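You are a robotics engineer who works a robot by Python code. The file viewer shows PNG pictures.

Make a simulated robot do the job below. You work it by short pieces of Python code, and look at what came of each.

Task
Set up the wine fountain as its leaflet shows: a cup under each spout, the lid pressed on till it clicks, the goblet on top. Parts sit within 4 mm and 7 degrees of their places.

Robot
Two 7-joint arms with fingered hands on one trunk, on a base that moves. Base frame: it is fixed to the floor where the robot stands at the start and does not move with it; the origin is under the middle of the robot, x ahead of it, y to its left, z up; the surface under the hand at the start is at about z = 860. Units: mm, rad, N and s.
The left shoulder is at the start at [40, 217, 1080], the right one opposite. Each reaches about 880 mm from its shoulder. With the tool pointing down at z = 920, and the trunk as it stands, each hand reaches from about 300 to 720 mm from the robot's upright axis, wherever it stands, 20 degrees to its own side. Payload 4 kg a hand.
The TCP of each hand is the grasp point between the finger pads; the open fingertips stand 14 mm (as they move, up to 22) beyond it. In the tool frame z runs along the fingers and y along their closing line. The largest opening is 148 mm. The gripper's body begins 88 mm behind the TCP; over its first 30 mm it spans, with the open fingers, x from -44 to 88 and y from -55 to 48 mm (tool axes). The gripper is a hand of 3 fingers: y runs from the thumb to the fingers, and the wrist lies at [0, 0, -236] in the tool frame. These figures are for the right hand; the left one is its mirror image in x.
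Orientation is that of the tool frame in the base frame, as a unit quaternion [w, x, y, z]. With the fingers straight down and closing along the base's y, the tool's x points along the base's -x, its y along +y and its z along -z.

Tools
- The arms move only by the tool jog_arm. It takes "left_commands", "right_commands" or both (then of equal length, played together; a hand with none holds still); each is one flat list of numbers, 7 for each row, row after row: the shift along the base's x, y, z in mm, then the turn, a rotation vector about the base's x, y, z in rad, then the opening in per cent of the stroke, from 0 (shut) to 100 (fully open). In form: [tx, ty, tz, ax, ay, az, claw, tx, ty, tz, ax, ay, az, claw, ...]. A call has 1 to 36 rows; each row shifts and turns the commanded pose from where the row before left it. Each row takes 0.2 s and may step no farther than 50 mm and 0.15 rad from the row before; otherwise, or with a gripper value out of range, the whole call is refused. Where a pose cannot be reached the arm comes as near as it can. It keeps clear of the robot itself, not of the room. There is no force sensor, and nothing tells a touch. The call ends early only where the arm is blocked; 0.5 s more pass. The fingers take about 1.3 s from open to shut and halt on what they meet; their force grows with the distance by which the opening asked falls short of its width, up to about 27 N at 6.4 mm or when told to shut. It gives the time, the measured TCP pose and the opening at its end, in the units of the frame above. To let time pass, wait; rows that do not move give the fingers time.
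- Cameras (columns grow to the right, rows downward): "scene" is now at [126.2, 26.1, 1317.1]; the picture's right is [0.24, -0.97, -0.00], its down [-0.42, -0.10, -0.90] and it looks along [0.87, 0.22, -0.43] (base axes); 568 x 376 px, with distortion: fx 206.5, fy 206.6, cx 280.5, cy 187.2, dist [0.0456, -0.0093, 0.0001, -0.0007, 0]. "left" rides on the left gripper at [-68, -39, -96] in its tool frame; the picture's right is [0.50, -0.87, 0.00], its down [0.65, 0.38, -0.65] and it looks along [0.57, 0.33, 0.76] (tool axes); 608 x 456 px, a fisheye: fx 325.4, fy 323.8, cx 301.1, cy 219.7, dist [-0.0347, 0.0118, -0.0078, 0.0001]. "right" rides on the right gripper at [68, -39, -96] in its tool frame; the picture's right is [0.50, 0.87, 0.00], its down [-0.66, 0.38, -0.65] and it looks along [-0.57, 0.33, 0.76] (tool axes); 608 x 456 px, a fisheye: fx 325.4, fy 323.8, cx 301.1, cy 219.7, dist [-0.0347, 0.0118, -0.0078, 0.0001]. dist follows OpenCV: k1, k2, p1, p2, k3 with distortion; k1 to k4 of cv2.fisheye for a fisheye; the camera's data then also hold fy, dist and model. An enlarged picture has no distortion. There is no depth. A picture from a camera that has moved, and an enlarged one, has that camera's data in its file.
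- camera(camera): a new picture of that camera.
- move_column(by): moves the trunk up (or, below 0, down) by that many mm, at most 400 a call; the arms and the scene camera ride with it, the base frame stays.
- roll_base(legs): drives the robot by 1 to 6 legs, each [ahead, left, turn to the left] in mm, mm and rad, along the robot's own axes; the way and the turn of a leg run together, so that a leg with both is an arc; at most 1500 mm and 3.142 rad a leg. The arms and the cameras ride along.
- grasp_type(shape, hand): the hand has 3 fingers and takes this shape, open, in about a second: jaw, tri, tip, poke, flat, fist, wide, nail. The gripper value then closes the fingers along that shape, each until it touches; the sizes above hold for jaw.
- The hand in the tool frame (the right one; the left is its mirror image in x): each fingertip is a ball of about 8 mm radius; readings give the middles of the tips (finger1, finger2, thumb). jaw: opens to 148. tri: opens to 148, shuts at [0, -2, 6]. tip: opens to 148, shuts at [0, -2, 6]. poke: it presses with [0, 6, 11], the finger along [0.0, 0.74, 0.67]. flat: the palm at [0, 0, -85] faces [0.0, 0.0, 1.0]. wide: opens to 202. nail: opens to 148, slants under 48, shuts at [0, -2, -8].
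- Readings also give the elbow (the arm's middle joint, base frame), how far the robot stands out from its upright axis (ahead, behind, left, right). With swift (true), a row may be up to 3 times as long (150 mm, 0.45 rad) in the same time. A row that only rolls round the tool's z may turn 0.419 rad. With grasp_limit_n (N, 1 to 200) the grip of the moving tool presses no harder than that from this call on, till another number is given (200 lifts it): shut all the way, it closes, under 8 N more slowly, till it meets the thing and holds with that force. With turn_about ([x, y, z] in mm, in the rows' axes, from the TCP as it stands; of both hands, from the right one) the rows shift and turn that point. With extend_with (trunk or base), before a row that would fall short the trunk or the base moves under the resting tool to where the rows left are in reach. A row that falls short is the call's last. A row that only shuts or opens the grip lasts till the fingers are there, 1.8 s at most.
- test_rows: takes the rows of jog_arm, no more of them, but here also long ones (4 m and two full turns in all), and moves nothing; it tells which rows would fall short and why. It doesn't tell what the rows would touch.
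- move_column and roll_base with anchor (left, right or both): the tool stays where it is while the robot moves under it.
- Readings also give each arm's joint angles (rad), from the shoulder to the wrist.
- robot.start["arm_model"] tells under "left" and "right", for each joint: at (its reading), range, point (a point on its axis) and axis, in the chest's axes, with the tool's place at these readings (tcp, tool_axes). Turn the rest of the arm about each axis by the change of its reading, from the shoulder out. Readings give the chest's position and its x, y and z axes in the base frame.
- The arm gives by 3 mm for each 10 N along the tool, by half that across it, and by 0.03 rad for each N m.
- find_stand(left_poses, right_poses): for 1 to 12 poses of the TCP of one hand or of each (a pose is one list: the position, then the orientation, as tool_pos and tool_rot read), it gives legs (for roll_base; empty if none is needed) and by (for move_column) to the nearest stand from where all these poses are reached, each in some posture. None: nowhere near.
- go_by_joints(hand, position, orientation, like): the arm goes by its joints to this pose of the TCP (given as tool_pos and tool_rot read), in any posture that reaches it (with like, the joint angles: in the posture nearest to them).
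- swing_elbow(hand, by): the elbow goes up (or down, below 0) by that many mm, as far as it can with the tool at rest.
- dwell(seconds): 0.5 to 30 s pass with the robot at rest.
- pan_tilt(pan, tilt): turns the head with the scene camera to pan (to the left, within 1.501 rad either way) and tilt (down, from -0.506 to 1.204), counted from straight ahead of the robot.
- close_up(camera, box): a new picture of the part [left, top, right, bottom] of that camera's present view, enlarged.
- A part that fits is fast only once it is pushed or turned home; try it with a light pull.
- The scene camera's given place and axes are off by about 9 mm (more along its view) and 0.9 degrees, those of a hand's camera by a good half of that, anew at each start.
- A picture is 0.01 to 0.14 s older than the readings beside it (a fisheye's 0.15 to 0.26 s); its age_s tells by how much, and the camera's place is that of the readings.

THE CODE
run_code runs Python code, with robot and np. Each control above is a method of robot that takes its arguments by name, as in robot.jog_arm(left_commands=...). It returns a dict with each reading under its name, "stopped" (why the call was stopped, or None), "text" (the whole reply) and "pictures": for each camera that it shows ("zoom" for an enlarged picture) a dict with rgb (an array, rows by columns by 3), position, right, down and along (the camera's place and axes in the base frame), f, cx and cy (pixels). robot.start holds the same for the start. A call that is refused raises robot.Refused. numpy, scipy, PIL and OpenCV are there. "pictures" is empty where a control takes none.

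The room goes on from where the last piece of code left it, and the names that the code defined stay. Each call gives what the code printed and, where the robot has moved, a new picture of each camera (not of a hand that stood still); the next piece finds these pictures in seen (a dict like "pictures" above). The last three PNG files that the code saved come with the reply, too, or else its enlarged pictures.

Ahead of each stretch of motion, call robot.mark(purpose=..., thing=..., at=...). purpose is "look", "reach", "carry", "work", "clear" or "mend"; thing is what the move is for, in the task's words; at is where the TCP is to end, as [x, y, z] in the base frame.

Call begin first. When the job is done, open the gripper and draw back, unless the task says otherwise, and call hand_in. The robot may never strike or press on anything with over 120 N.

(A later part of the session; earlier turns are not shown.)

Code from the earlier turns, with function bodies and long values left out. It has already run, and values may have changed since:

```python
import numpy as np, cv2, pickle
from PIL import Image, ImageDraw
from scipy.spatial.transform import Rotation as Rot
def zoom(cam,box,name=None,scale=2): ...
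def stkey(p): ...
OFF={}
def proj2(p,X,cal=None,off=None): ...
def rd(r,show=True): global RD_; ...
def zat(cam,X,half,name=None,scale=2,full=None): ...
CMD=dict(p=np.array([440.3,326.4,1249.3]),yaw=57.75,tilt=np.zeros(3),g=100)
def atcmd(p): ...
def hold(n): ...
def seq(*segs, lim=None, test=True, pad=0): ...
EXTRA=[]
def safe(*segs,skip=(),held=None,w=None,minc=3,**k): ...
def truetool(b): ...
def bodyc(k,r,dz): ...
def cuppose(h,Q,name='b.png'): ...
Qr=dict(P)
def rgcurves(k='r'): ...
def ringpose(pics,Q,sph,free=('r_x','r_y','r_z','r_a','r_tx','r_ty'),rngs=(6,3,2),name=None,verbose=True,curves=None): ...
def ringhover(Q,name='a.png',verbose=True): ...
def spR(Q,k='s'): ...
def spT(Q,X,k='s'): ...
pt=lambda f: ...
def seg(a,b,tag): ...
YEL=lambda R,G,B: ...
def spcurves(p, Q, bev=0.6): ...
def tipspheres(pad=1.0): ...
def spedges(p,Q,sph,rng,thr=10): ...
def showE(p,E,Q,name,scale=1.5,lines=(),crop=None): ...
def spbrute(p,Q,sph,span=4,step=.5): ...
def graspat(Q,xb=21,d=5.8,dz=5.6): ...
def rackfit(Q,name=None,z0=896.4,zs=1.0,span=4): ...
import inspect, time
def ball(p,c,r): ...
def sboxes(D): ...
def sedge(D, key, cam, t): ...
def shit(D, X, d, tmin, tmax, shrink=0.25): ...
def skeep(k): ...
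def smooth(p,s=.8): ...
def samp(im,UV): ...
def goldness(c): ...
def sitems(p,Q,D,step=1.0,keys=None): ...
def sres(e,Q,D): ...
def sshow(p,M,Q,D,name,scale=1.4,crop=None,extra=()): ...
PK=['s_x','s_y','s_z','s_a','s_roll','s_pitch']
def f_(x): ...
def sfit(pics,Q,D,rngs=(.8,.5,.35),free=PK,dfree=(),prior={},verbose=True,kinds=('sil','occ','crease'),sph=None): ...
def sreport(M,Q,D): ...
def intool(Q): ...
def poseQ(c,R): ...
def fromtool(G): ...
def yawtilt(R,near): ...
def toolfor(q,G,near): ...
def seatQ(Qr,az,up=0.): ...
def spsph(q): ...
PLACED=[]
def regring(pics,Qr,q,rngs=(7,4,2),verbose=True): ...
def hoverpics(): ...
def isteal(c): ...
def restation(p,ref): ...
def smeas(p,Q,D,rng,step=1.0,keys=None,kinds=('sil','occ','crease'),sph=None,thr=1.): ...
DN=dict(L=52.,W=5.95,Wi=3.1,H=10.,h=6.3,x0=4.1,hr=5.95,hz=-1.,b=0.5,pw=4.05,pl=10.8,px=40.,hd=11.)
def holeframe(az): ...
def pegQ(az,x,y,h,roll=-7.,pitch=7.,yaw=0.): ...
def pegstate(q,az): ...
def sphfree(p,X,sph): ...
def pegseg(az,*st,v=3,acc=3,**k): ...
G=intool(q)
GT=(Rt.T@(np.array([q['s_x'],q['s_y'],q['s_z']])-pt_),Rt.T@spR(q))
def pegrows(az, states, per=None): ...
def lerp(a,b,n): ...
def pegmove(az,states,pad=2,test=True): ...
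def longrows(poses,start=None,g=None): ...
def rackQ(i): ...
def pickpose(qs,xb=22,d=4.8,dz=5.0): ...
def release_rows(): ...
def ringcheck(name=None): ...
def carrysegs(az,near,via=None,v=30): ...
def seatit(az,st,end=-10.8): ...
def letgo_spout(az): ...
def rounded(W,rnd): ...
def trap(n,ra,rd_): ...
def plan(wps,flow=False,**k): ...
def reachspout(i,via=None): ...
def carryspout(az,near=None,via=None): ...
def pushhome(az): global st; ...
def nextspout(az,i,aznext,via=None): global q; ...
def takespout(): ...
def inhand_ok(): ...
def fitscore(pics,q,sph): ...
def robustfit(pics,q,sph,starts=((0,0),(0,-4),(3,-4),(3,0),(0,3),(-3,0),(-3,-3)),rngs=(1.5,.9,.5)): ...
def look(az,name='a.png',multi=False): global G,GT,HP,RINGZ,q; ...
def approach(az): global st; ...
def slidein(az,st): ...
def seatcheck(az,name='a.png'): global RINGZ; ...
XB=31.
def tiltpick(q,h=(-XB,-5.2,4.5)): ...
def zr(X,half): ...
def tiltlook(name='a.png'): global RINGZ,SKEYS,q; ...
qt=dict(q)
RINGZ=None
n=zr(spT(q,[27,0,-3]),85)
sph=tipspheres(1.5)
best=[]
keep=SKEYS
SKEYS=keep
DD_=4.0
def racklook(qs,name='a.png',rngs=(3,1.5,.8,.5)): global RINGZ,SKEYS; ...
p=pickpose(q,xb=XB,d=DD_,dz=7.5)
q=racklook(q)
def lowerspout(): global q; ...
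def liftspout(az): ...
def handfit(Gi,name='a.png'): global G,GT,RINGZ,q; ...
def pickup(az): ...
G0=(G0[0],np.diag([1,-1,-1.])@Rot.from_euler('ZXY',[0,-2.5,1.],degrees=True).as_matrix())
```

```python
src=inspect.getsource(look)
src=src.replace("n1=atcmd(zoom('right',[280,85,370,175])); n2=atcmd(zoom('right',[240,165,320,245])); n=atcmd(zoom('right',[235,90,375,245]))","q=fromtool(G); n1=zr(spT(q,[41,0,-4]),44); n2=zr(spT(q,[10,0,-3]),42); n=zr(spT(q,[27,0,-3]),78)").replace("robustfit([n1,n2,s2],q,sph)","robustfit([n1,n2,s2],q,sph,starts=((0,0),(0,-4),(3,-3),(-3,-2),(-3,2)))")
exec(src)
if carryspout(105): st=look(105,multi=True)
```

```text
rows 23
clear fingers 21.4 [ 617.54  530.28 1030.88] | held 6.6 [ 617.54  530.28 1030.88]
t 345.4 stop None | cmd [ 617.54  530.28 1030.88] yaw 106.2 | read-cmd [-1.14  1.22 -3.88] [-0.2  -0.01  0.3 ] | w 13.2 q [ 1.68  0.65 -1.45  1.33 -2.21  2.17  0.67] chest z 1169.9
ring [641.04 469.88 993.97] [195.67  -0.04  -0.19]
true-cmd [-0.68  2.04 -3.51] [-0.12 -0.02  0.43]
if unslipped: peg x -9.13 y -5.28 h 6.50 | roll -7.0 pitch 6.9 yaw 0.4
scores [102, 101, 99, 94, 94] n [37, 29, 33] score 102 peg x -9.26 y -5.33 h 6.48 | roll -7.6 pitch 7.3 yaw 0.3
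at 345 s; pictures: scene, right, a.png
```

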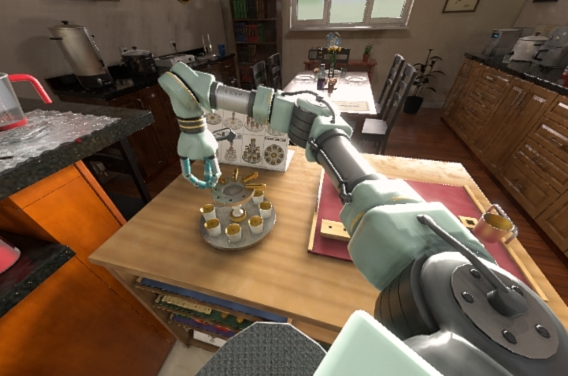

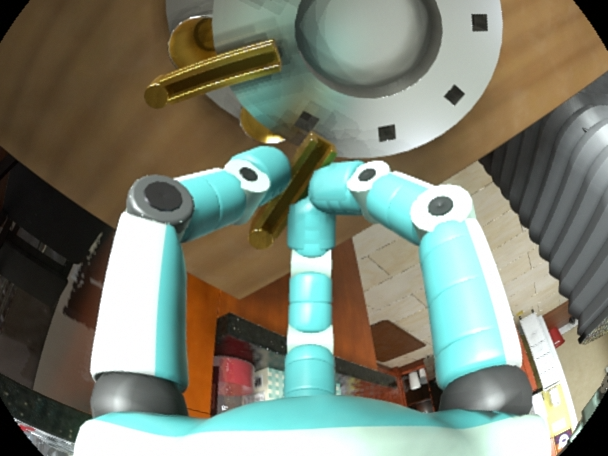

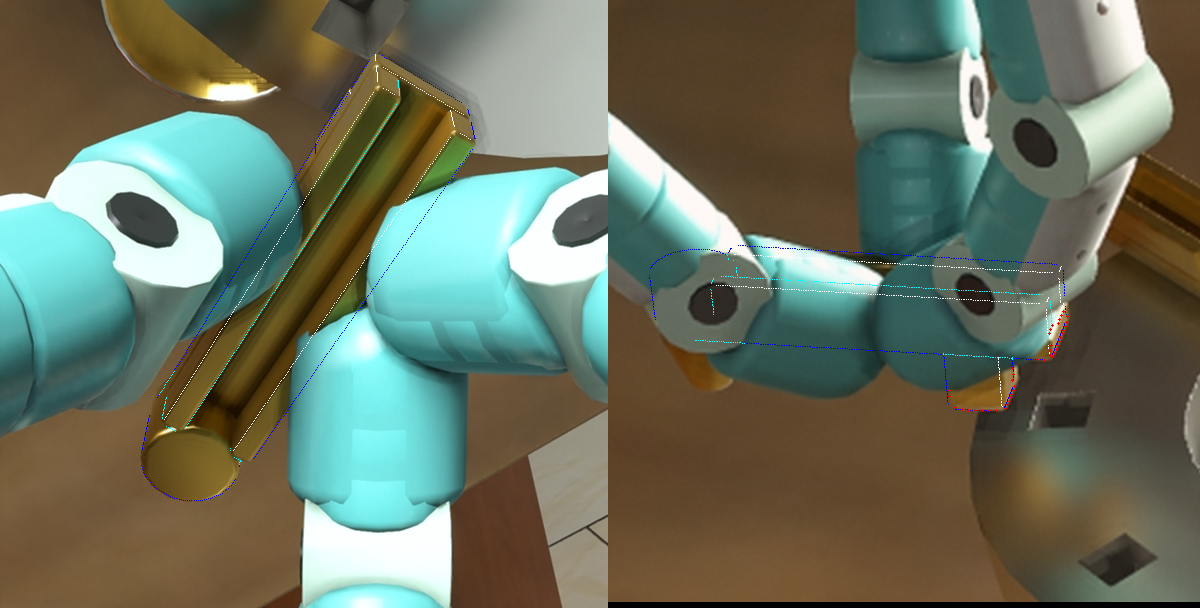

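```python
def closeview(name='a.png'):
    im=Image.new('RGB',(1400,790)); im.paste(sshow(HP['n1'],HP['M'],q,DN,None,1.3),(0,0)); u,v=proj2(HP['s2'],spT(q,[42,0,-14]))[0]*4
    im.paste(sshow(HP['s2'],HP['M'],q,DN,None,4,crop=(int(u-305),int(v-395),int(u+305),int(v+395))),(790,0)); im.save(name)
closeview()
```

```text
at 345 s; pictures: a.png
```

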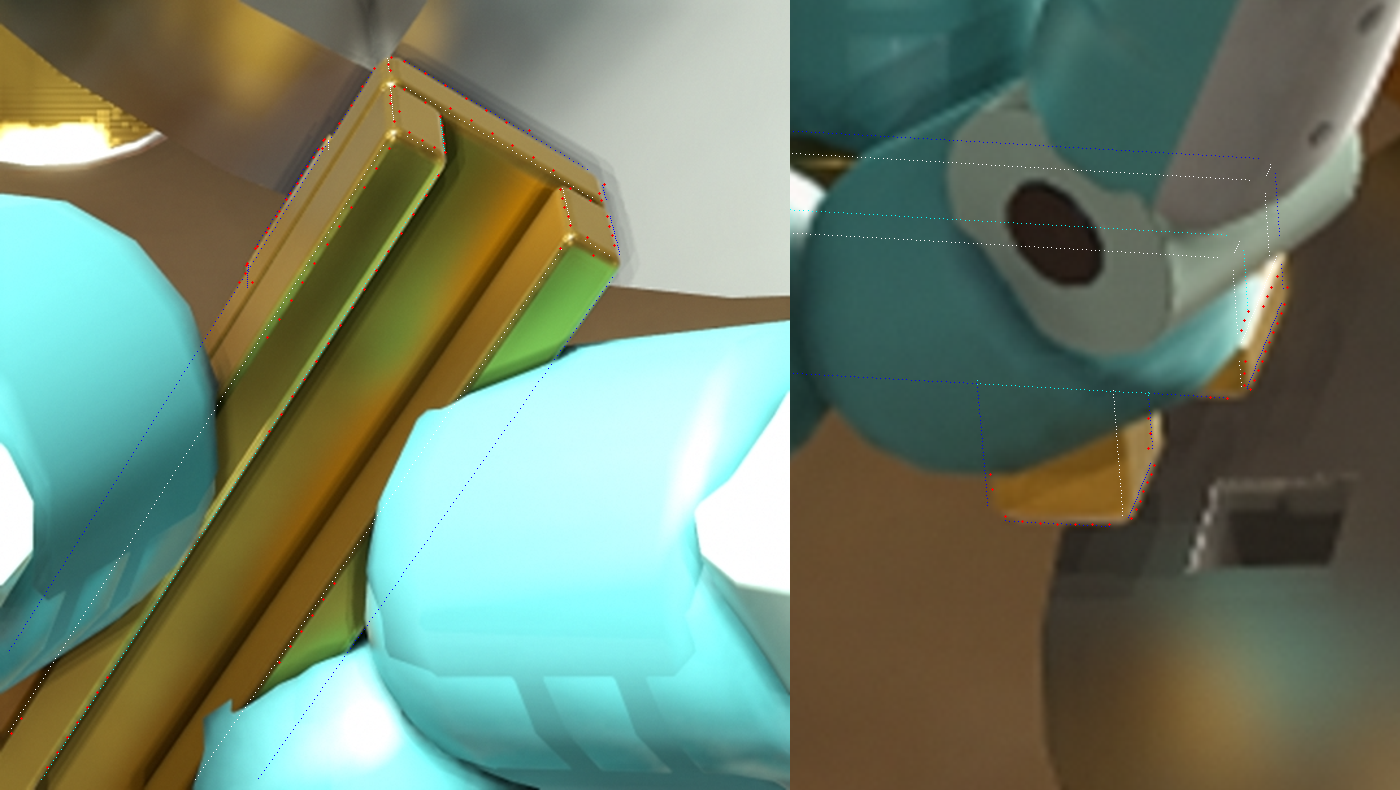

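```python
def approach(az):
    global st
    pegmove(az,lerp(st,[-2.0,-1.8,1.6,-7,7,0],4),pad=3); st=look(az,'y.jpg')
    if -4.2<st[0]<-.4 and -4.2<st[1]<-.4 and -.3<st[2]<3.8 and abs(st[3]+7)<2 and abs(st[4]-7)<2: slidein(az,st); st=look(az,'y.jpg')
    else: print('STOPPED above the hole')
    closeview()
approach(105)
```

```text
t 346.9 stop None | cmd [ 622.62  524.33 1025.92] yaw 105.9 | read-cmd [-0.62  0.07 -4.22] [0.02 0.13 0.21] | w 13.2 q [ 1.67  0.67 -1.45  1.36 -2.21  2.16  0.68] chest z 1169.9
ring [641.29 470.03 993.79] [195.7   -0.02  -0.21]
true-cmd [-0.03  2.44 -3.22] [0.1  0.06 0.25]
if unslipped: peg x -2.25 y -1.41 h 1.84 | roll -7.0 pitch 7.2 yaw -0.2
n [38, 29, 16] score 98 peg x -2.08 y -1.37 h 2.15 | roll -7.1 pitch 6.9 yaw -0.2
t 348.4 stop None | cmd [ 624.76  522.62 1021.29] yaw 106.1 | read-cmd [-0.46 -0.52 -2.19] [ 0.17 -0.02  0.39] | w 13.3 q [ 1.67  0.68 -1.46  1.37 -2.22  2.15  0.68] chest z 1169.9
ring [641.7  469.74 993.94] [195.24   0.04   0.05]
true-cmd [ 0.28  1.52 -2.26] [0.21 0.03 0.35]
if unslipped: peg x 0.94 y 0.01 h -1.42 | roll -6.0 pitch 6.3 yaw 0.6
n [33, 30, 9] score 96 peg x -0.21 y -0.03 h -2.38 | roll -5.0 pitch 8.0 yaw 0.2
at 348 s; pictures: scene, right, a.png
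```

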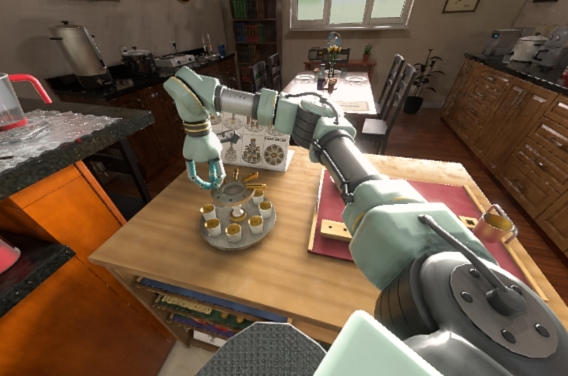

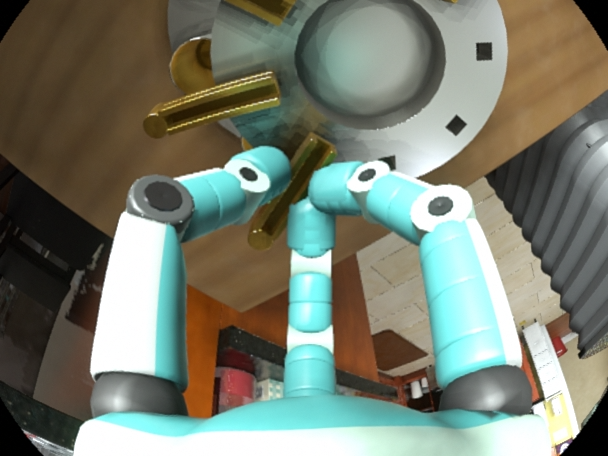

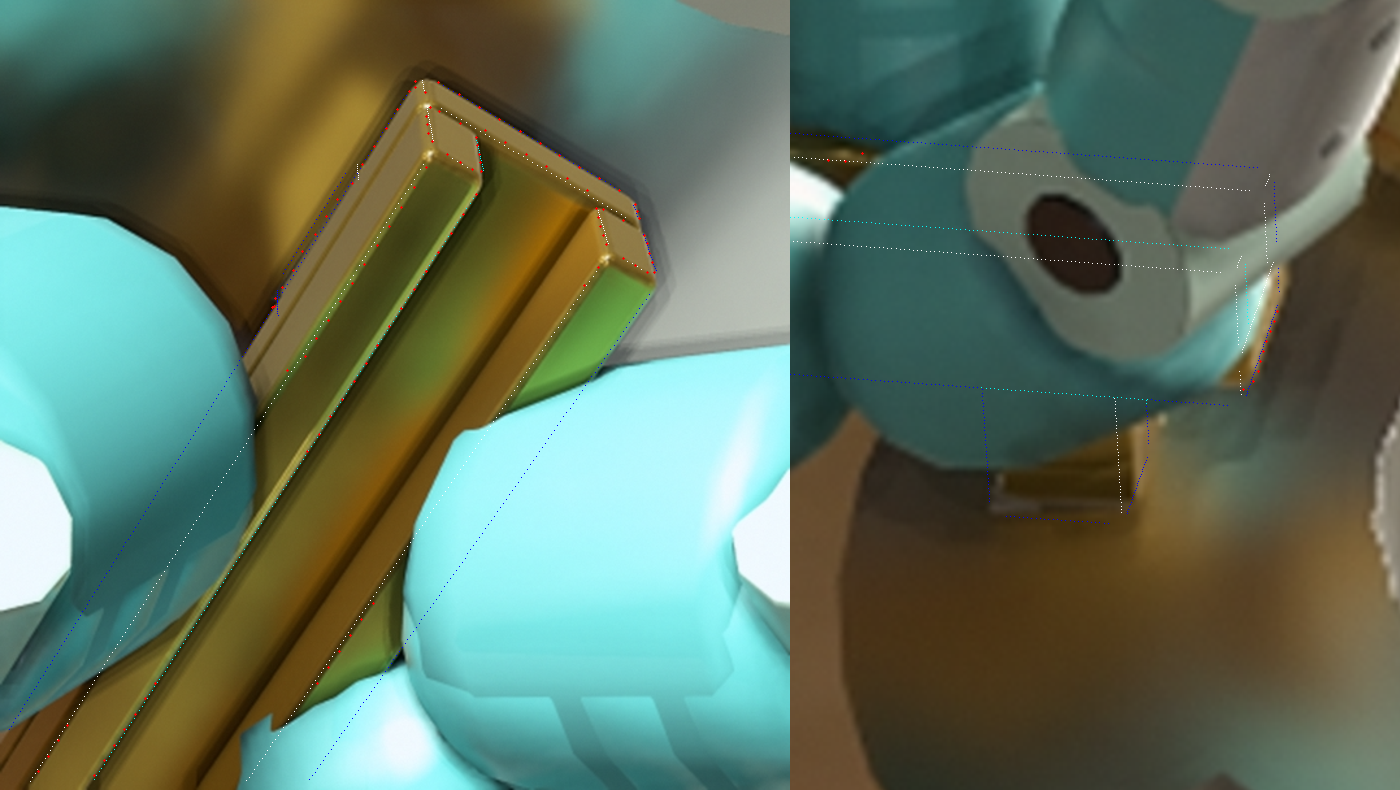

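```python
ANCH=None
src=inspect.getsource(sfit).replace("return np.r_[r,[(al[k]-v)/s for k,(v,s) in prior.items()]]","return np.r_[r,[(al[k]-v)/s for k,(v,s) in prior.items()],[] if ANCH is None else (spT(q,ANCH[0])-ANCH[1])/ANCH[2]]"); exec(src)
def look(az,name='a.png',multi=False,q0=None):
    global G,GT,q,HP,RINGZ,ANCH
    q=fromtool(G); w=atcmd(zoom('right',[200,0,520,190])); n1=zr(spT(q,[41,0,-4]),44); n2=zr(spT(q,[10,0,-3]),42); n=zr(spT(q,[27,0,-3]),78)
    PLACED.append(q)
    try: Qn=ringcheck()
    finally: PLACED.pop()
    Qr.update({k:Qn[k] for k in('r_x','r_y','r_a','r_tx','r_ty')})
    s=zat('scene',[641,470,1000],52); s2=zat('scene',spT(q,[28,0,-8]),24); HP=dict(w=w,n1=n1,n2=n2,n=n,s=s,s2=s2,GT=GT)
    OFF[stkey(w)]=np.r_[0,0,0,np.array(RD_['right_tool_pos'])-CMD['p']]
    HP['E']=regring([w,s],Qr,q,verbose=False); pt_,Rt=truetool(w); print('true-cmd',pt_-CMD['p'],np.degrees(Rot.from_matrix(Rt@CMD['R'].T).as_rotvec()))
    q=q0 or poseQ(pt_+Rt@GT[0],Rt@GT[1]); print('if unslipped:',end=' '); pegstate(q,az)
    sph=np.concatenate([tipspheres(1.5)]+[spsph(x) for x in PLACED]); RINGZ=Qr['r_z']
    if multi: q=robustfit([n1,n2,s2],q,sph,starts=((0,0),(0,-4),(3,-3),(-3,-2),(-3,2)))
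    else: Xg=np.array([-GT[0][0],0,0]); ANCH=(Xg,spT(q,Xg),np.array([.04,.04,.02]))
    try: M=sfit([n1,n2,s2],q,DN,rngs=(.5,.4) if multi else (1.,.7,.5,.4),sph=sph,verbose=False)
    finally: ANCH=None
    HP['M']=M; print('n',[sum(len(e['t']) for e in M if e['p'] is p and e['kind']=='sil') for p in(n1,n2,s2)],'score %d'%fitscore([n1,n2,s2],q,sph),end=' '); st=pegstate(q,az)
    G=intool(q); GT=(Rt.T@(np.array([q['s_x'],q['s_y'],q['s_z']])-pt_),Rt.T@spR(q))
    im=Image.new('RGB',(1200,608)); im.paste(sshow(n,[],q,DN,None,1.),(0,0)); im.paste(sshow(s2,M,q,DN,None,1.6,crop=(160,0,752,602)),(608,0)); im.save(name)
    return st
st=look(105,'y.jpg',q0=pegQ(105,.94,.01,-1.42,-6.,6.3,.6)); closeview()
```

```text
ring [641.7  469.75 993.93] [195.23   0.03   0.05]
true-cmd [ 0.29  1.54 -2.26] [0.21 0.03 0.35]
if unslipped: peg x 0.95 y 0.01 h -1.41 | roll -6.0 pitch 6.3 yaw 0.6
n [33, 30, 10] score 96 peg x 0.36 y 0.18 h -1.59 | roll -5.2 pitch 7.4 yaw 0.4
at 348 s; pictures: a.png
```

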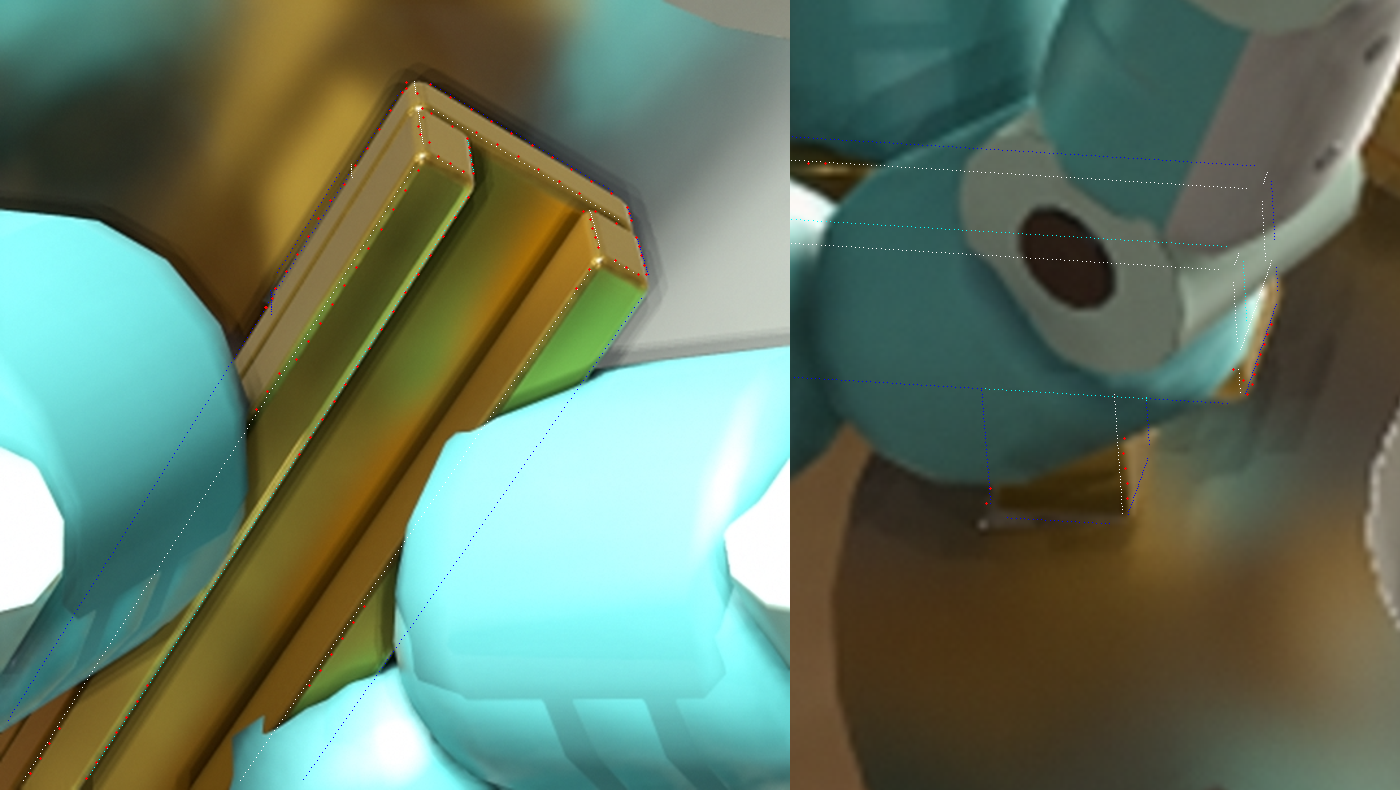

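```python
def pushhome(az):
    global st
    m1=[.05,.05,-2.8,-3.3,3,0]; m2=[0,0,-5.5,-.3,.0,0]
    pegmove(az,lerp(st,m1,2)+lerp(m1,m2,2),pad=2); st=look(az,'y.jpg')
    if st[2]<-2.8 and abs(st[3])<3.5 and abs(st[4])<4:
        pegmove(az,lerp(st,[0,0,-11.1,0,0,0],3),pad=2); st=look(az); return st[2]<-10.2
    print('STOPPED at the mouth'); closeview()
print(pushhome(105))
```

```text
t 349.7 stop None | cmd [ 621.24  525.74 1015.22] yaw 105.9 | read-cmd [ 0.56  0.56 -3.42] [-0.13 -0.05 -0.08] | w 13.1 q [ 1.72  0.59 -1.58  1.35 -2.3   2.22  0.69] chest z 1169.9
ring [642.   469.85 993.91] [195.11   0.03   0.11]
true-cmd [ 1.24  1.73 -3.11] [0.07 0.17 0.08]
if unslipped: peg x -0.18 y 0.24 h -6.28 | roll -0.4 pitch -0.1 yaw -0.2
n [20, 28, 11] score 82 peg x 0.07 y 0.17 h -6.29 | roll -0.6 pitch -0.3 yaw 0.1
t 350.8 stop None | cmd [ 620.83  525.57 1010.33] yaw 105.8 | read-cmd [ 0.77  1.03 -2.53] [0.01 0.   0.03] | w 13.1 q [ 1.71  0.6  -1.57  1.37 -2.31  2.2   0.71] chest z 1169.9
ring [641.68 470.09 993.86] [194.62  -0.09  -0.07]
true-cmd [ 1.39  2.25 -2.18] [-0.02 -0.03  0.21]
if unslipped: peg x -0.12 y 0.14 h -10.01 | roll 0.0 pitch 0.0 yaw 0.6
n [14, 29, 5] score 63 peg x 0.07 y 0.59 h -10.06 | roll 1.1 pitch -0.2 yaw 0.9
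False
at 351 s; pictures: scene, right, a.png
```

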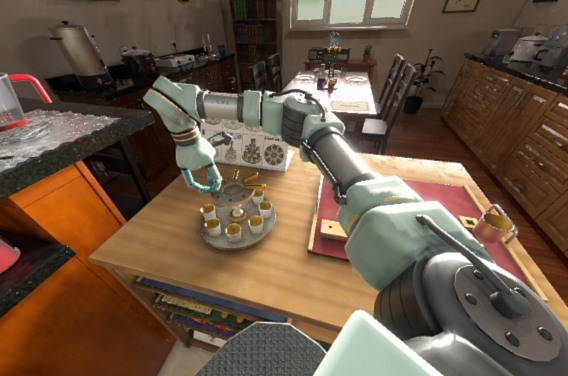

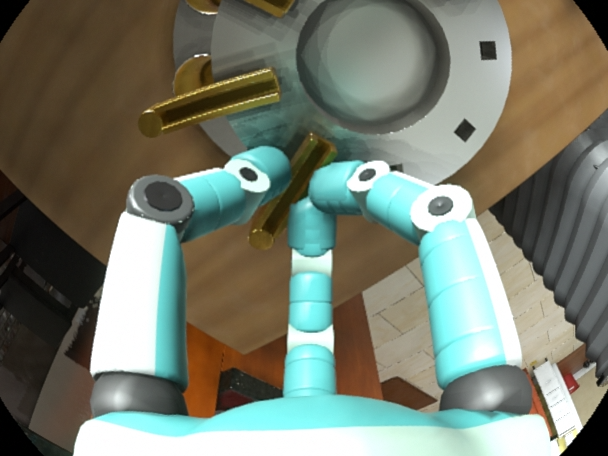

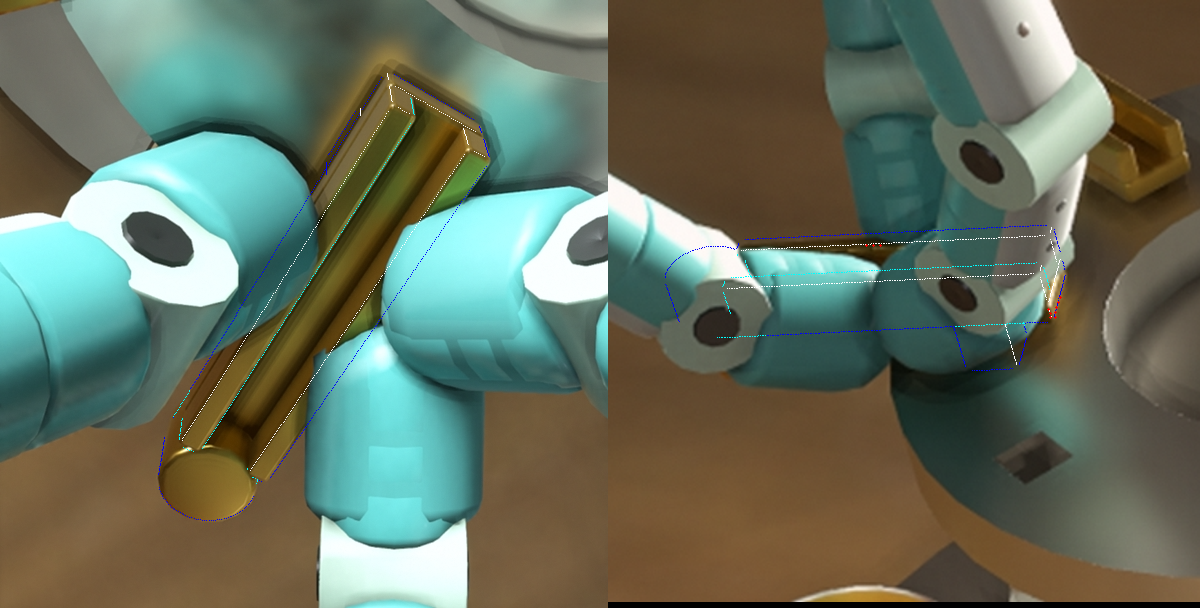

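```python
pegmove(105,[[0.05,.2,-11.2,.8,-.2,.6]],pad=2); st=look(105,'y.jpg')
def reachspout(i,via=None):
    p1=pickpose(rackQ(i),xb=XB,d=DD_)+[-.7,-.3,8]; robot.mark(purpose='reach',thing='spout',at=(p1-[0,0,4]).tolist())
    a0=CMD['p']; via=via if via is not None else [np.r_[a0[0]*.7+p1[0]*.3,345,a0[2]+4]]
    sg=(via+[p1+[0,25,75],p1+[0,0,35],p1],dict(flow=True,yaw=178.3,tilt=np.zeros(3),v=36,skip=(0,4),ease=7))
    nrow=len(plan(sg[0],**sg[1])[0])//7; print('rows',nrow)
    r=safe(sg,pad=min(3,36-nrow))
    if r and nrow>33: rd(robot.dwell(seconds=.5))
    return r
def nextspout(az,i,aznext,via=None):
    global q
    letgo_spout(az); qs=seatcheck(az,'b.png'); s_=pegstate(qs,az)
    if not(s_[2]<-9.8 and abs(s_[3])<4 and abs(s_[4])<4): print('CHECK SEAT'); return
    if reachspout(i,via):
        q=racklook(rackQ(i),'y.jpg'); h=intool(q)[0]
        if 6<h[2]<13 and abs(h[1]+4)<3.5: pickup(aznext)
        else: print('CHECK RACK'); Image.open('y.jpg').save('a.png')
def rackQ(i): return dict(s_x=605.3-1.2*i,s_y=175.5-43.1*i,s_z=897.4+(3.5 if i>3 else 0),s_a=np.radians(-1.7),s_roll=0.,s_pitch=0.)
src=inspect.getsource(reachspout).replace('[-.7,-.3,8]','[0,0,4]'); exec(src)
if st[2]<-10.3: nextspout(105,5,150)
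```

```text
t 351.5 stop None | cmd [ 620.63  525.55 1009.21] yaw 105.6 | read-cmd [ 1.47  1.25 -2.31] [-0.06 -0.1   0.37] | w 13.1 q [ 1.71  0.6  -1.57  1.36 -2.3   2.2   0.71] chest z 1169.9
ring [641.82 470.65 993.91] [195.04  -1.02   0.03]
true-cmd [ 1.36  2.76 -2.  ] [-0.19 -0.23  0.64]
if unslipped: peg x -0.04 y 0.61 h -10.25 | roll 1.3 pitch 0.4 yaw 0.6
n [0, 24, 0] score 57 peg x 0.07 y -0.12 h -10.16 | roll -0.7 pitch 0.2 yaw 0.6
at 352 s; pictures: scene, 1129_zoom.png, 1131_zoom.png, 1133_zoom.png
```

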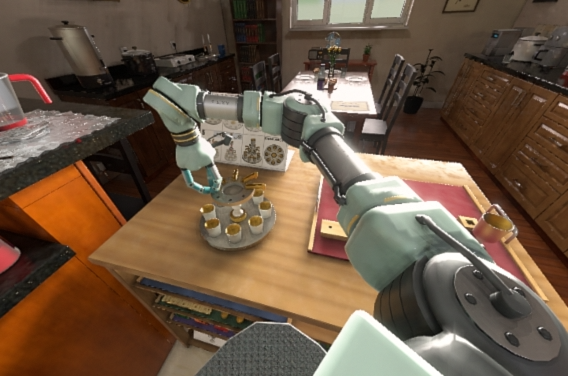

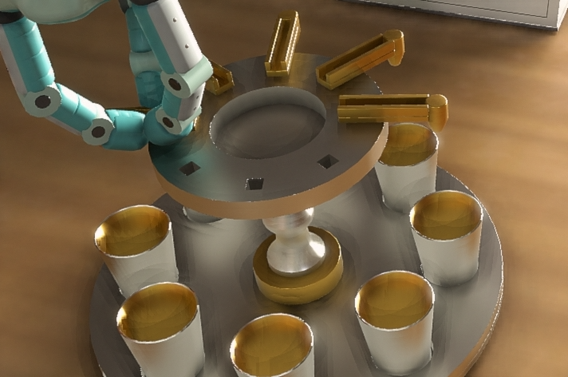

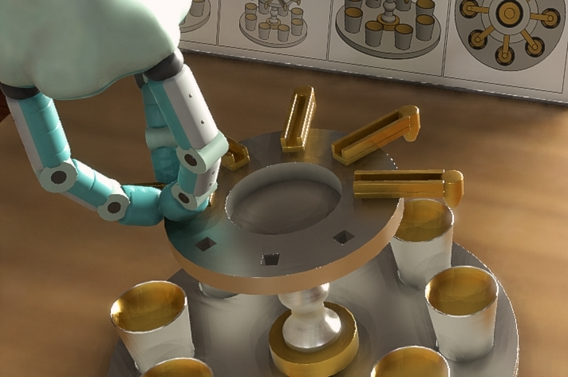

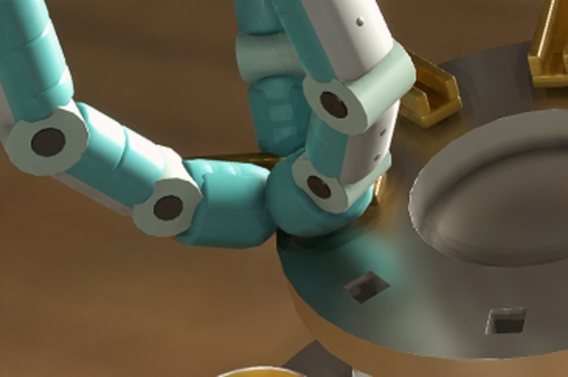

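```python
def letgo_spout(az,g=22,up=.9):
    a0=CMD['p'].copy(); robot.mark(purpose='clear',thing='spout',at=(a0+[0,0,22]).tolist())
    rows=[0,0,up,0,0,0,g, 0,0,.3,0,0,0,g, 0,0,.8,0,0,0,g, 0,0,3,0,0,0,g, 0,0,8,0,0,0,g, 0,0,7,0,0,0,24, 0,0,2.9-up,0,0,0,26, 0,0,0,0,0,0,26]
    r=robot.jog_arm(right_commands=[float(x) for x in rows]); CMD['p']=a0+[0,0,22]; CMD['g']=26; rd(r); PLACED.append(seatQ(Qr,az))
    EXTRA[:]=[(*spT(x,[xb,0,0])[:2],8,1004.5) for x in PLACED for xb in(0,12,24,36,48)]
src=inspect.getsource(seatcheck).replace("n=atcmd(zoom('right',[235,80,375,220]))","n=zr(spT(qs,[27,0,-3]),70)"); exec(src)
nextspout(105,5,150)
```

```text
t 354.2 stop None | cmd [ 620.63  525.55 1031.21] yaw 105.6 | read-cmd [-0.43  1.15 -3.31] [-0.19  0.29  0.26] | w 38.2 q [ 1.75  0.59 -1.59  1.35 -2.29  2.24  0.68] chest z 1169.9
ring [641.29 469.98 993.93] [194.61  -0.05  -0.2 ]
scores [162, 127] peg x -0.06 y -0.24 h -10.56 | roll 0.2 pitch -2.1 yaw -0.1
rows 23
clear fingers 14.1 [ 621.    502.37 1031.73] | held 99.0 None
t 359.9 stop None | cmd [630.17 -44.92 909.9 ] yaw 178.3 | read-cmd [ 1.23 -0.68 -2.6 ] [-0.11  0.23  0.21] | w 38.3 q [ 1.79  2.32 -1.71  2.21 -2.38  2.07 -1.34] chest z 1170.0
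n 323 s_x 598.55(0.04) s_y -38.19(0.03) s_z 901.29(0.09) s_a -1.85(0.03)
head in tool [-31.8   -5.79   8.61]
[-0.76  1.73 -4.06]
t 361.2 stop None | cmd [629.41 -43.19 905.84] yaw 178.3 | read-cmd [ 0.99  0.09 -2.84] [-0.11  0.12  0.21] | w 31.3 q [ 1.8   2.32 -1.73  2.21 -2.38  2.06 -1.33] chest z 1170.0
n 321 s_x 598.21(0.04) s_y -38.32(0.03) s_z 900.91(0.08) s_a -1.91(0.03)
head in tool [-31.33  -3.95   4.93]
t 362.7 stop None | cmd [629.41 -43.19 905.84] yaw 178.3 | read-cmd [ 2.49 -1.01 -1.34] [-0.23 -0.11 -0.02] | w 17.4 q [ 1.8   2.32 -1.72  2.21 -2.39  2.06 -1.33] chest z 1170.0
[[7.4, 5.7, 6.8], [-10.7, 6.6, 5.9], [-0.4, -23.2, 5.7]]
CHECK GRIP 29.35
STOPPED
at 363 s; pictures: scene, right, b.png, a.png
```

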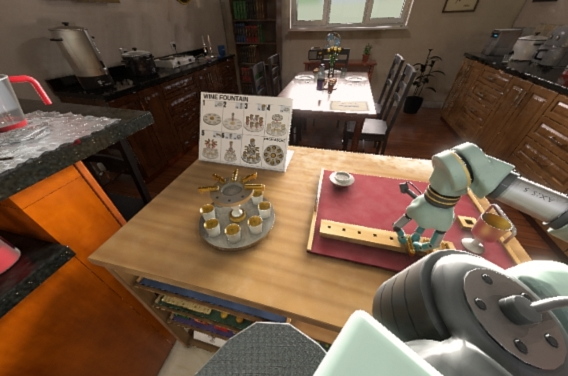

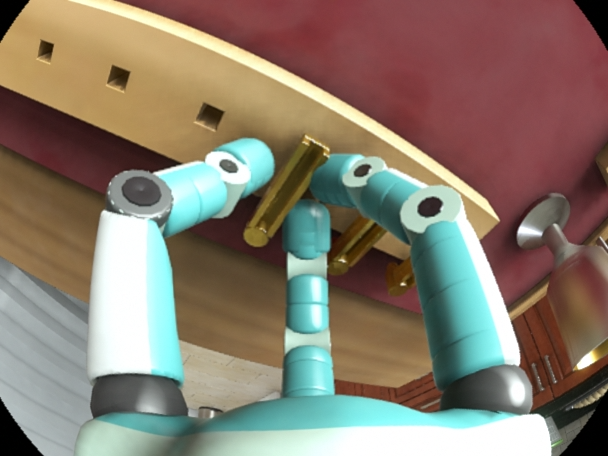

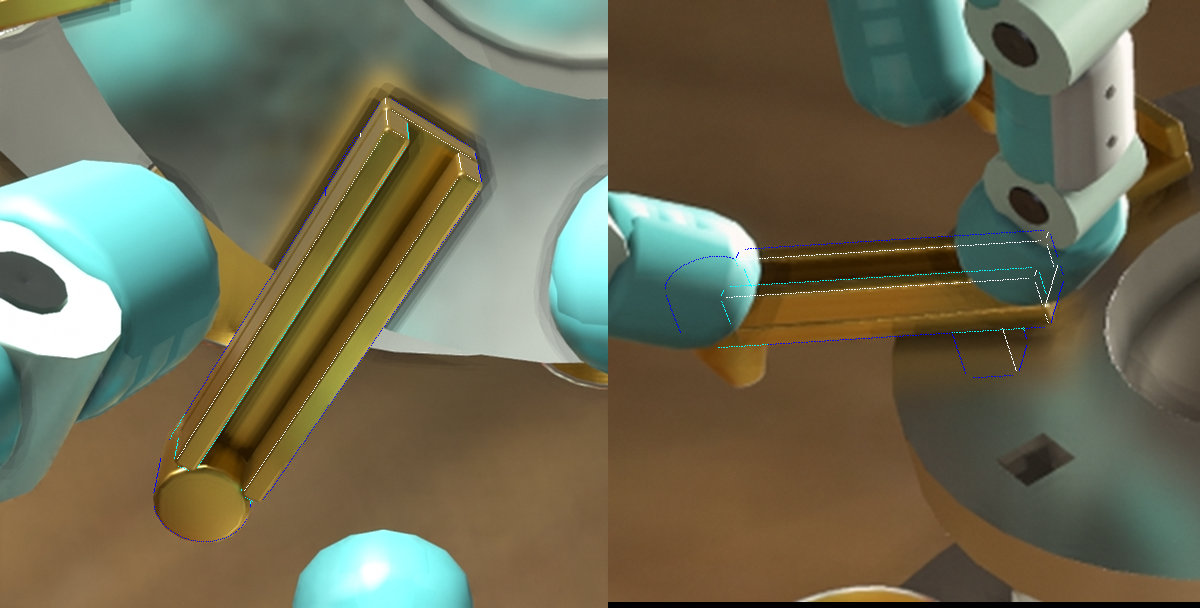

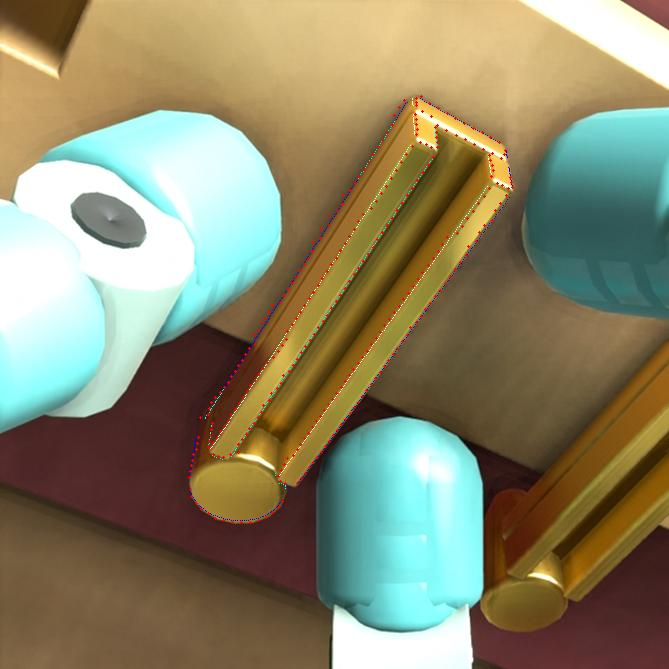

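```python
rd(robot.dwell(seconds=.5)); print(RD_['right_fingertips'])
qk=racklook(q,'a.png',rngs=(2.5,1.5,.8,.5)); s=zat('scene',[628,-38,897],22,'c.png',1.4)
```

```text
t 363.3 stop None | cmd [629.41 -43.19 905.84] yaw 178.3 | read-cmd [ 0.69 -1.71 -4.14] [-0.23  0.23 -0.02] | w 15.6 q [ 1.8   2.32 -1.73  2.21 -2.39  2.06 -1.33] chest z 1170.0
[[5.1, 4.8, 4.8], [-7.0, 5.1, 4.2], [0.4, -19.9, 5.2]]
n 206 s_x 598.45(0.06) s_y -35.34(0.03) s_z 903.24(0.10) s_a -2.05(0.04)
head in tool [-31.18  -6.93   2.6 ]
at 363 s; pictures: scene, a.png, c.png
```

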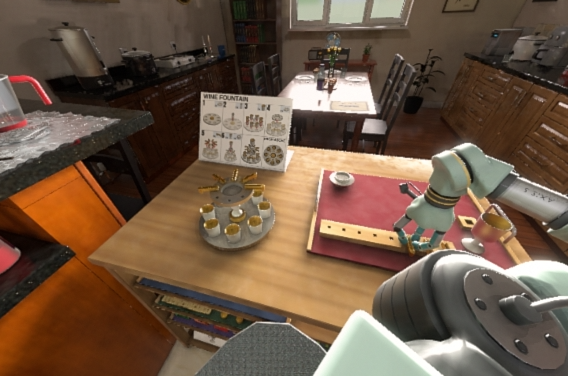

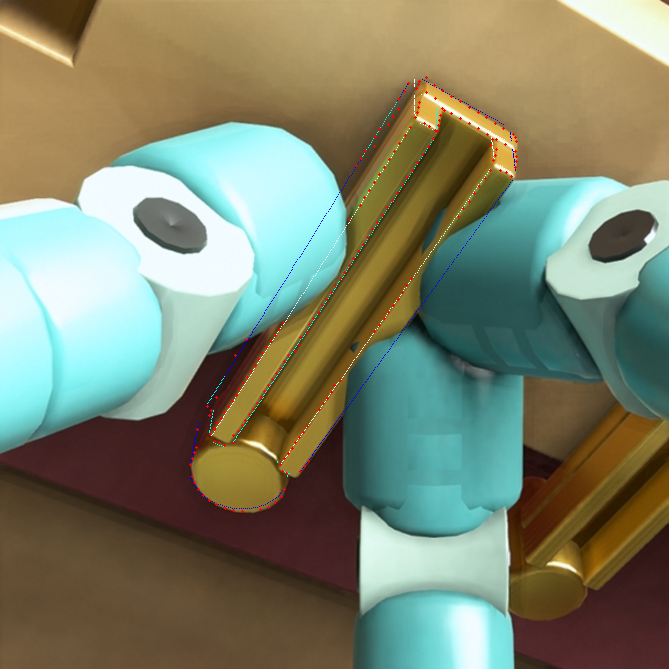

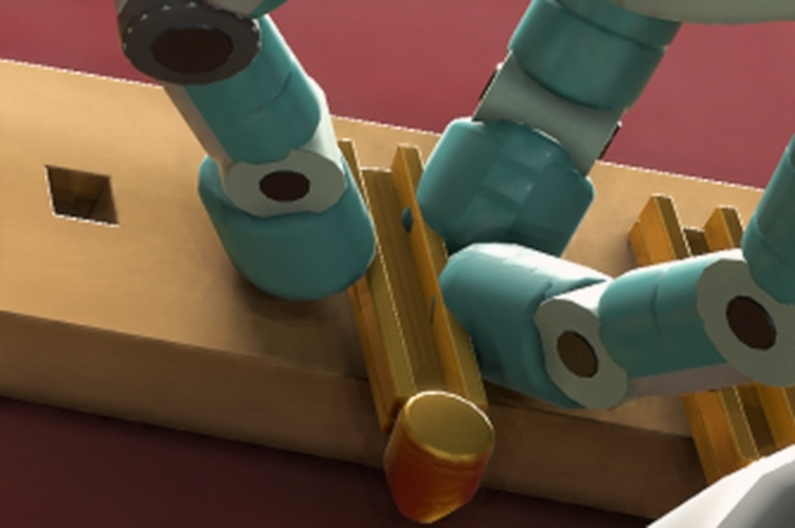

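```python
def gripfit(q0,name='a.png'):
    global SKEYS,RINGZ; RINGZ=None; keep=SKEYS; SKEYS=[k for k in keep if k[0]!='peg']
    try:
        n=zr(spT(q0,[27,0,-3]),78); OFF.pop(stkey(n),None); sph=tipspheres(1.5); best=[]
        for ro in (-3,-8,-13):
            R=spR(q0)@Rot.from_euler('X',ro,degrees=True).as_matrix(); qq=poseQ(spT(q0,[31,0,-10])-R@[31,0,-10],R)
            sfit([n],qq,DN,rngs=(2.5,1.5),free=('s_x','s_y','s_a'),kinds=('sil',),sph=sph,verbose=False); sfit([n],qq,DN,rngs=(1,.6,.45),sph=sph); best.append((fitscore([n],qq,sph),qq))
        best.sort(key=lambda r:-r[0]); print([round(b[0]) for b in best]); qq=best[0][1]; sshow(n,[],qq,DN,name,1.2)
    finally: SKEYS=keep
    T=[CMD['p']+CMD['R']@np.array(t) for t in RD_['right_fingertips']]; print([spR(qq).T@(t-[qq['s_x'],qq['s_y'],qq['s_z']]) for t in T]); return qq
qk=gripfit(q)
```

```text
n 225 s_x 598.10(0.09) s_y -35.33(0.04) s_z 903.01(0.11) s_a -2.22(0.05) s_roll -6.60(0.15) s_pitch 0.75(0.25)
n 226 s_x 598.10(0.09) s_y -35.34(0.04) s_z 903.01(0.11) s_a -2.22(0.05) s_roll -6.59(0.15) s_pitch 0.76(0.25)
n 190 s_x 598.42(0.11) s_y -35.78(0.05) s_z 903.01(0.15) s_a -0.17(0.04) s_roll -13.52(0.20) s_pitch -0.84(0.29)
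[101, 101, 59]
[array([ 36.78, -11.09,  -2.78]), array([ 24.67, -11.56,  -2.39]), array([31.82, 13.45, -0.41])]
at 363 s; pictures: a.png
```

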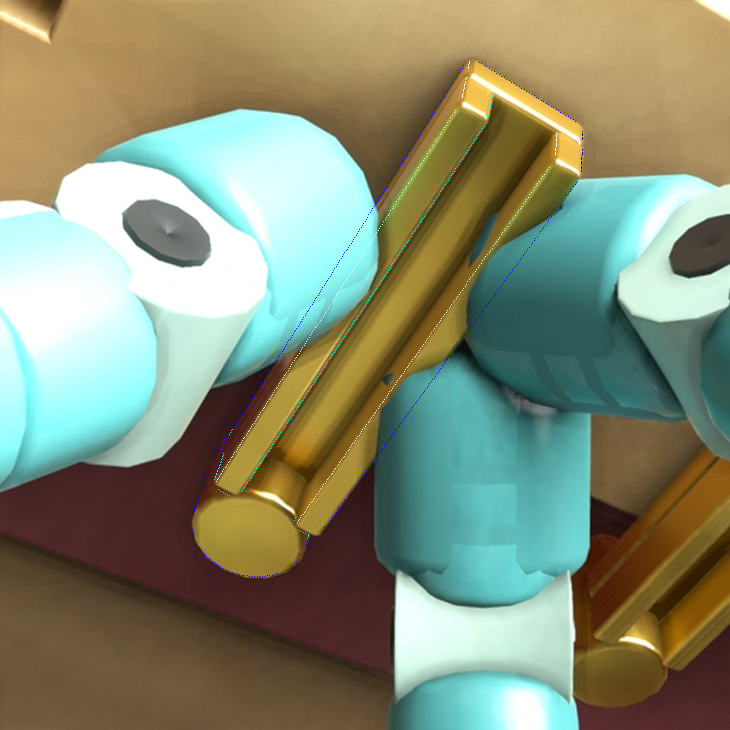

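```python
Gi=intool(qk)
if liftspout(150):
    handfit(Gi,'b.png'); e=Rot.from_matrix(np.diag([1,-1,-1])@G[1]).as_euler('ZXY',degrees=True)
    src=inspect.getsource(carryspout).replace('[1.5,-2.2,-1.]','[.5,1.5,-3.]'); exec(src)
    if abs(e[0])<5 and abs(e[1]+5)<6 and abs(e[2]-2)<6 and carryspout(150,via=[np.array([590,330,1056.])]): st=look(150,multi=True)
```

```text
t 365.0 stop None | cmd [629.41 -43.19 933.84] yaw 178.3 | read-cmd [-0.61 -0.01 -3.74] [-0.11  0.23  0.1 ] | w 15.5 q [ 1.76  2.31 -1.62  2.22 -2.35  2.13 -1.36] chest z 1170.3
[[5.5, 4.2, 5.1], [-7.4, 3.5, 4.4], [0.4, -19.9, 5.2]]
scores [92, 92, 91, 90] in hand [-32.27  -7.42   3.5 ] [-1.07 -5.56  1.81]
rows 23
clear fingers 23.0 [ 585.28  491.17 1032.5 ] | held 5.9 [ 585.28  491.17 1032.5 ]
t 371.0 stop None | cmd [ 585.28  491.17 1032.5 ] yaw 150.1 | read-cmd [-0.08  0.63 -3.2 ] [ 0.08 -0.14  0.3 ] | w 15.5 q [ 1.73  0.76 -1.5   1.6  -2.09  2.09  0.11] chest z 1167.1
ring [641.49 470.03 993.77] [194.46  -0.18  -0.22]
true-cmd [-0.24  2.45 -3.07] [-0.07 -0.13  0.23]
if unslipped: peg x -5.68 y -4.34 h 9.04 | roll -6.9 pitch 6.9 yaw 0.4
scores [114, 114, 112, 109, 98] n [37, 40, 37] score 116 peg x -4.17 y -3.85 h 10.70 | roll -7.2 pitch 4.8 yaw 0.6
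at 371 s; pictures: scene, right, b.png, a.png
```

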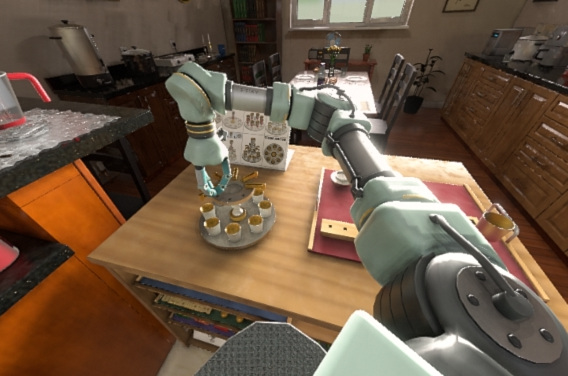

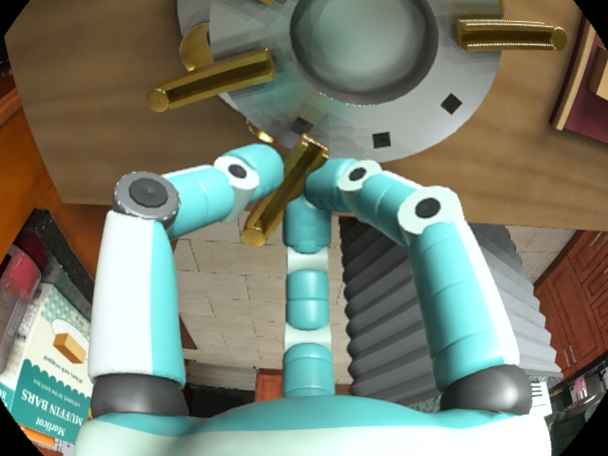

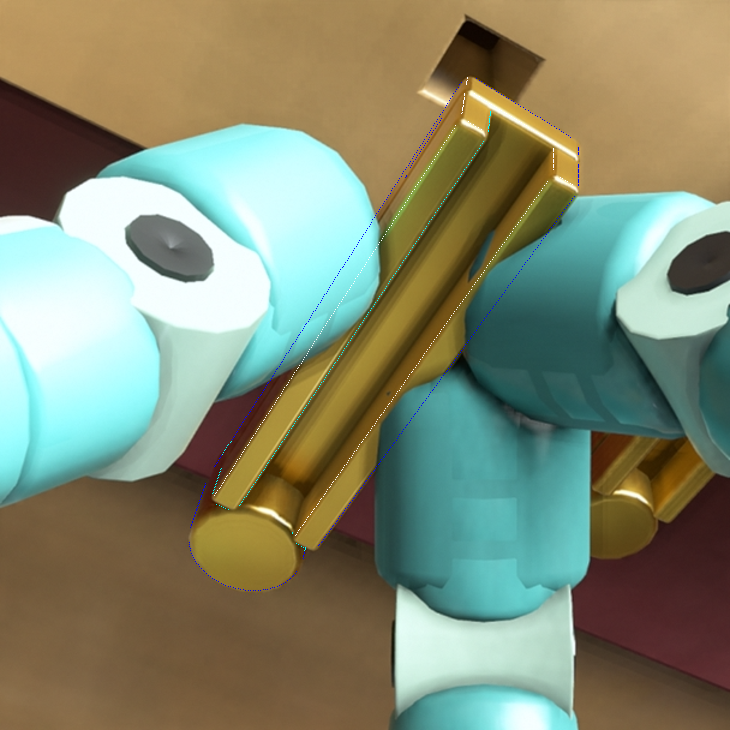

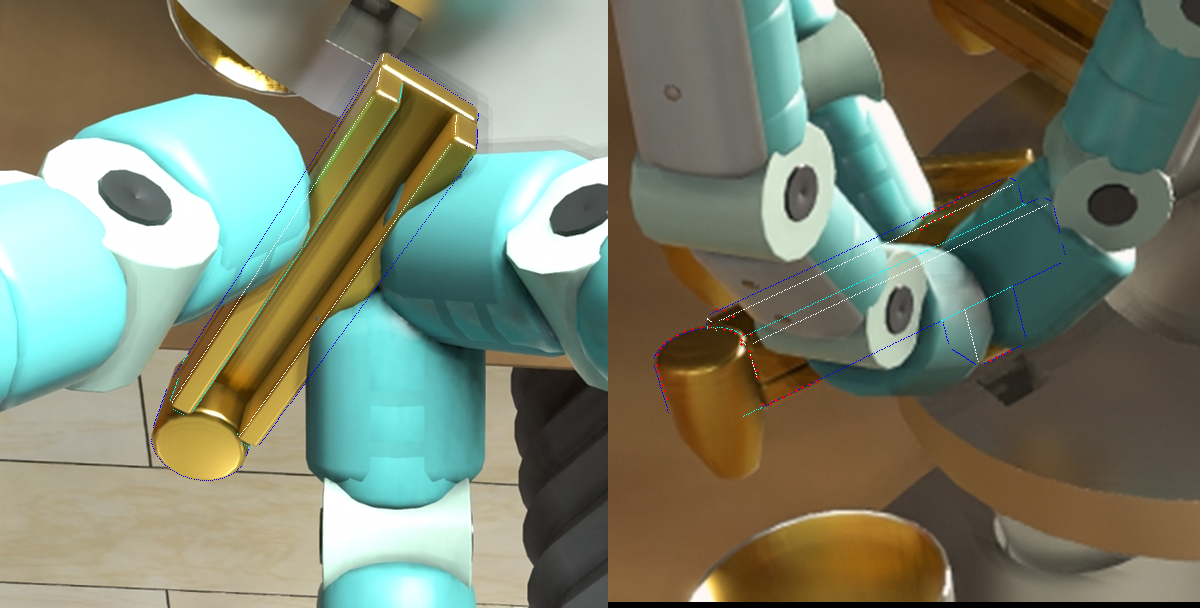

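```python
approach(150)
```

```text
t 372.5 stop None | cmd [ 589.03  491.33 1023.69] yaw 149.2 | read-cmd [ 0.97  0.17 -2.79] [ 0.01 -0.44 -0.05] | w 15.5 q [ 1.7   0.78 -1.48  1.6  -2.08  2.06  0.12] chest z 1167.1
ring [641.66 470.13 993.67] [194.41  -0.12  -0.23]
true-cmd [ 1.    1.25 -3.  ] [-0.19 -0.3   0.02]
if unslipped: peg x -0.23 y -2.48 h 1.60 | roll -7.1 pitch 6.8 yaw -0.2
n [38, 35, 35] score 128 peg x -0.23 y -2.10 h 1.61 | roll -5.8 pitch 6.9 yaw -0.3
STOPPED above the hole
at 373 s; pictures: scene, right, a.png
```

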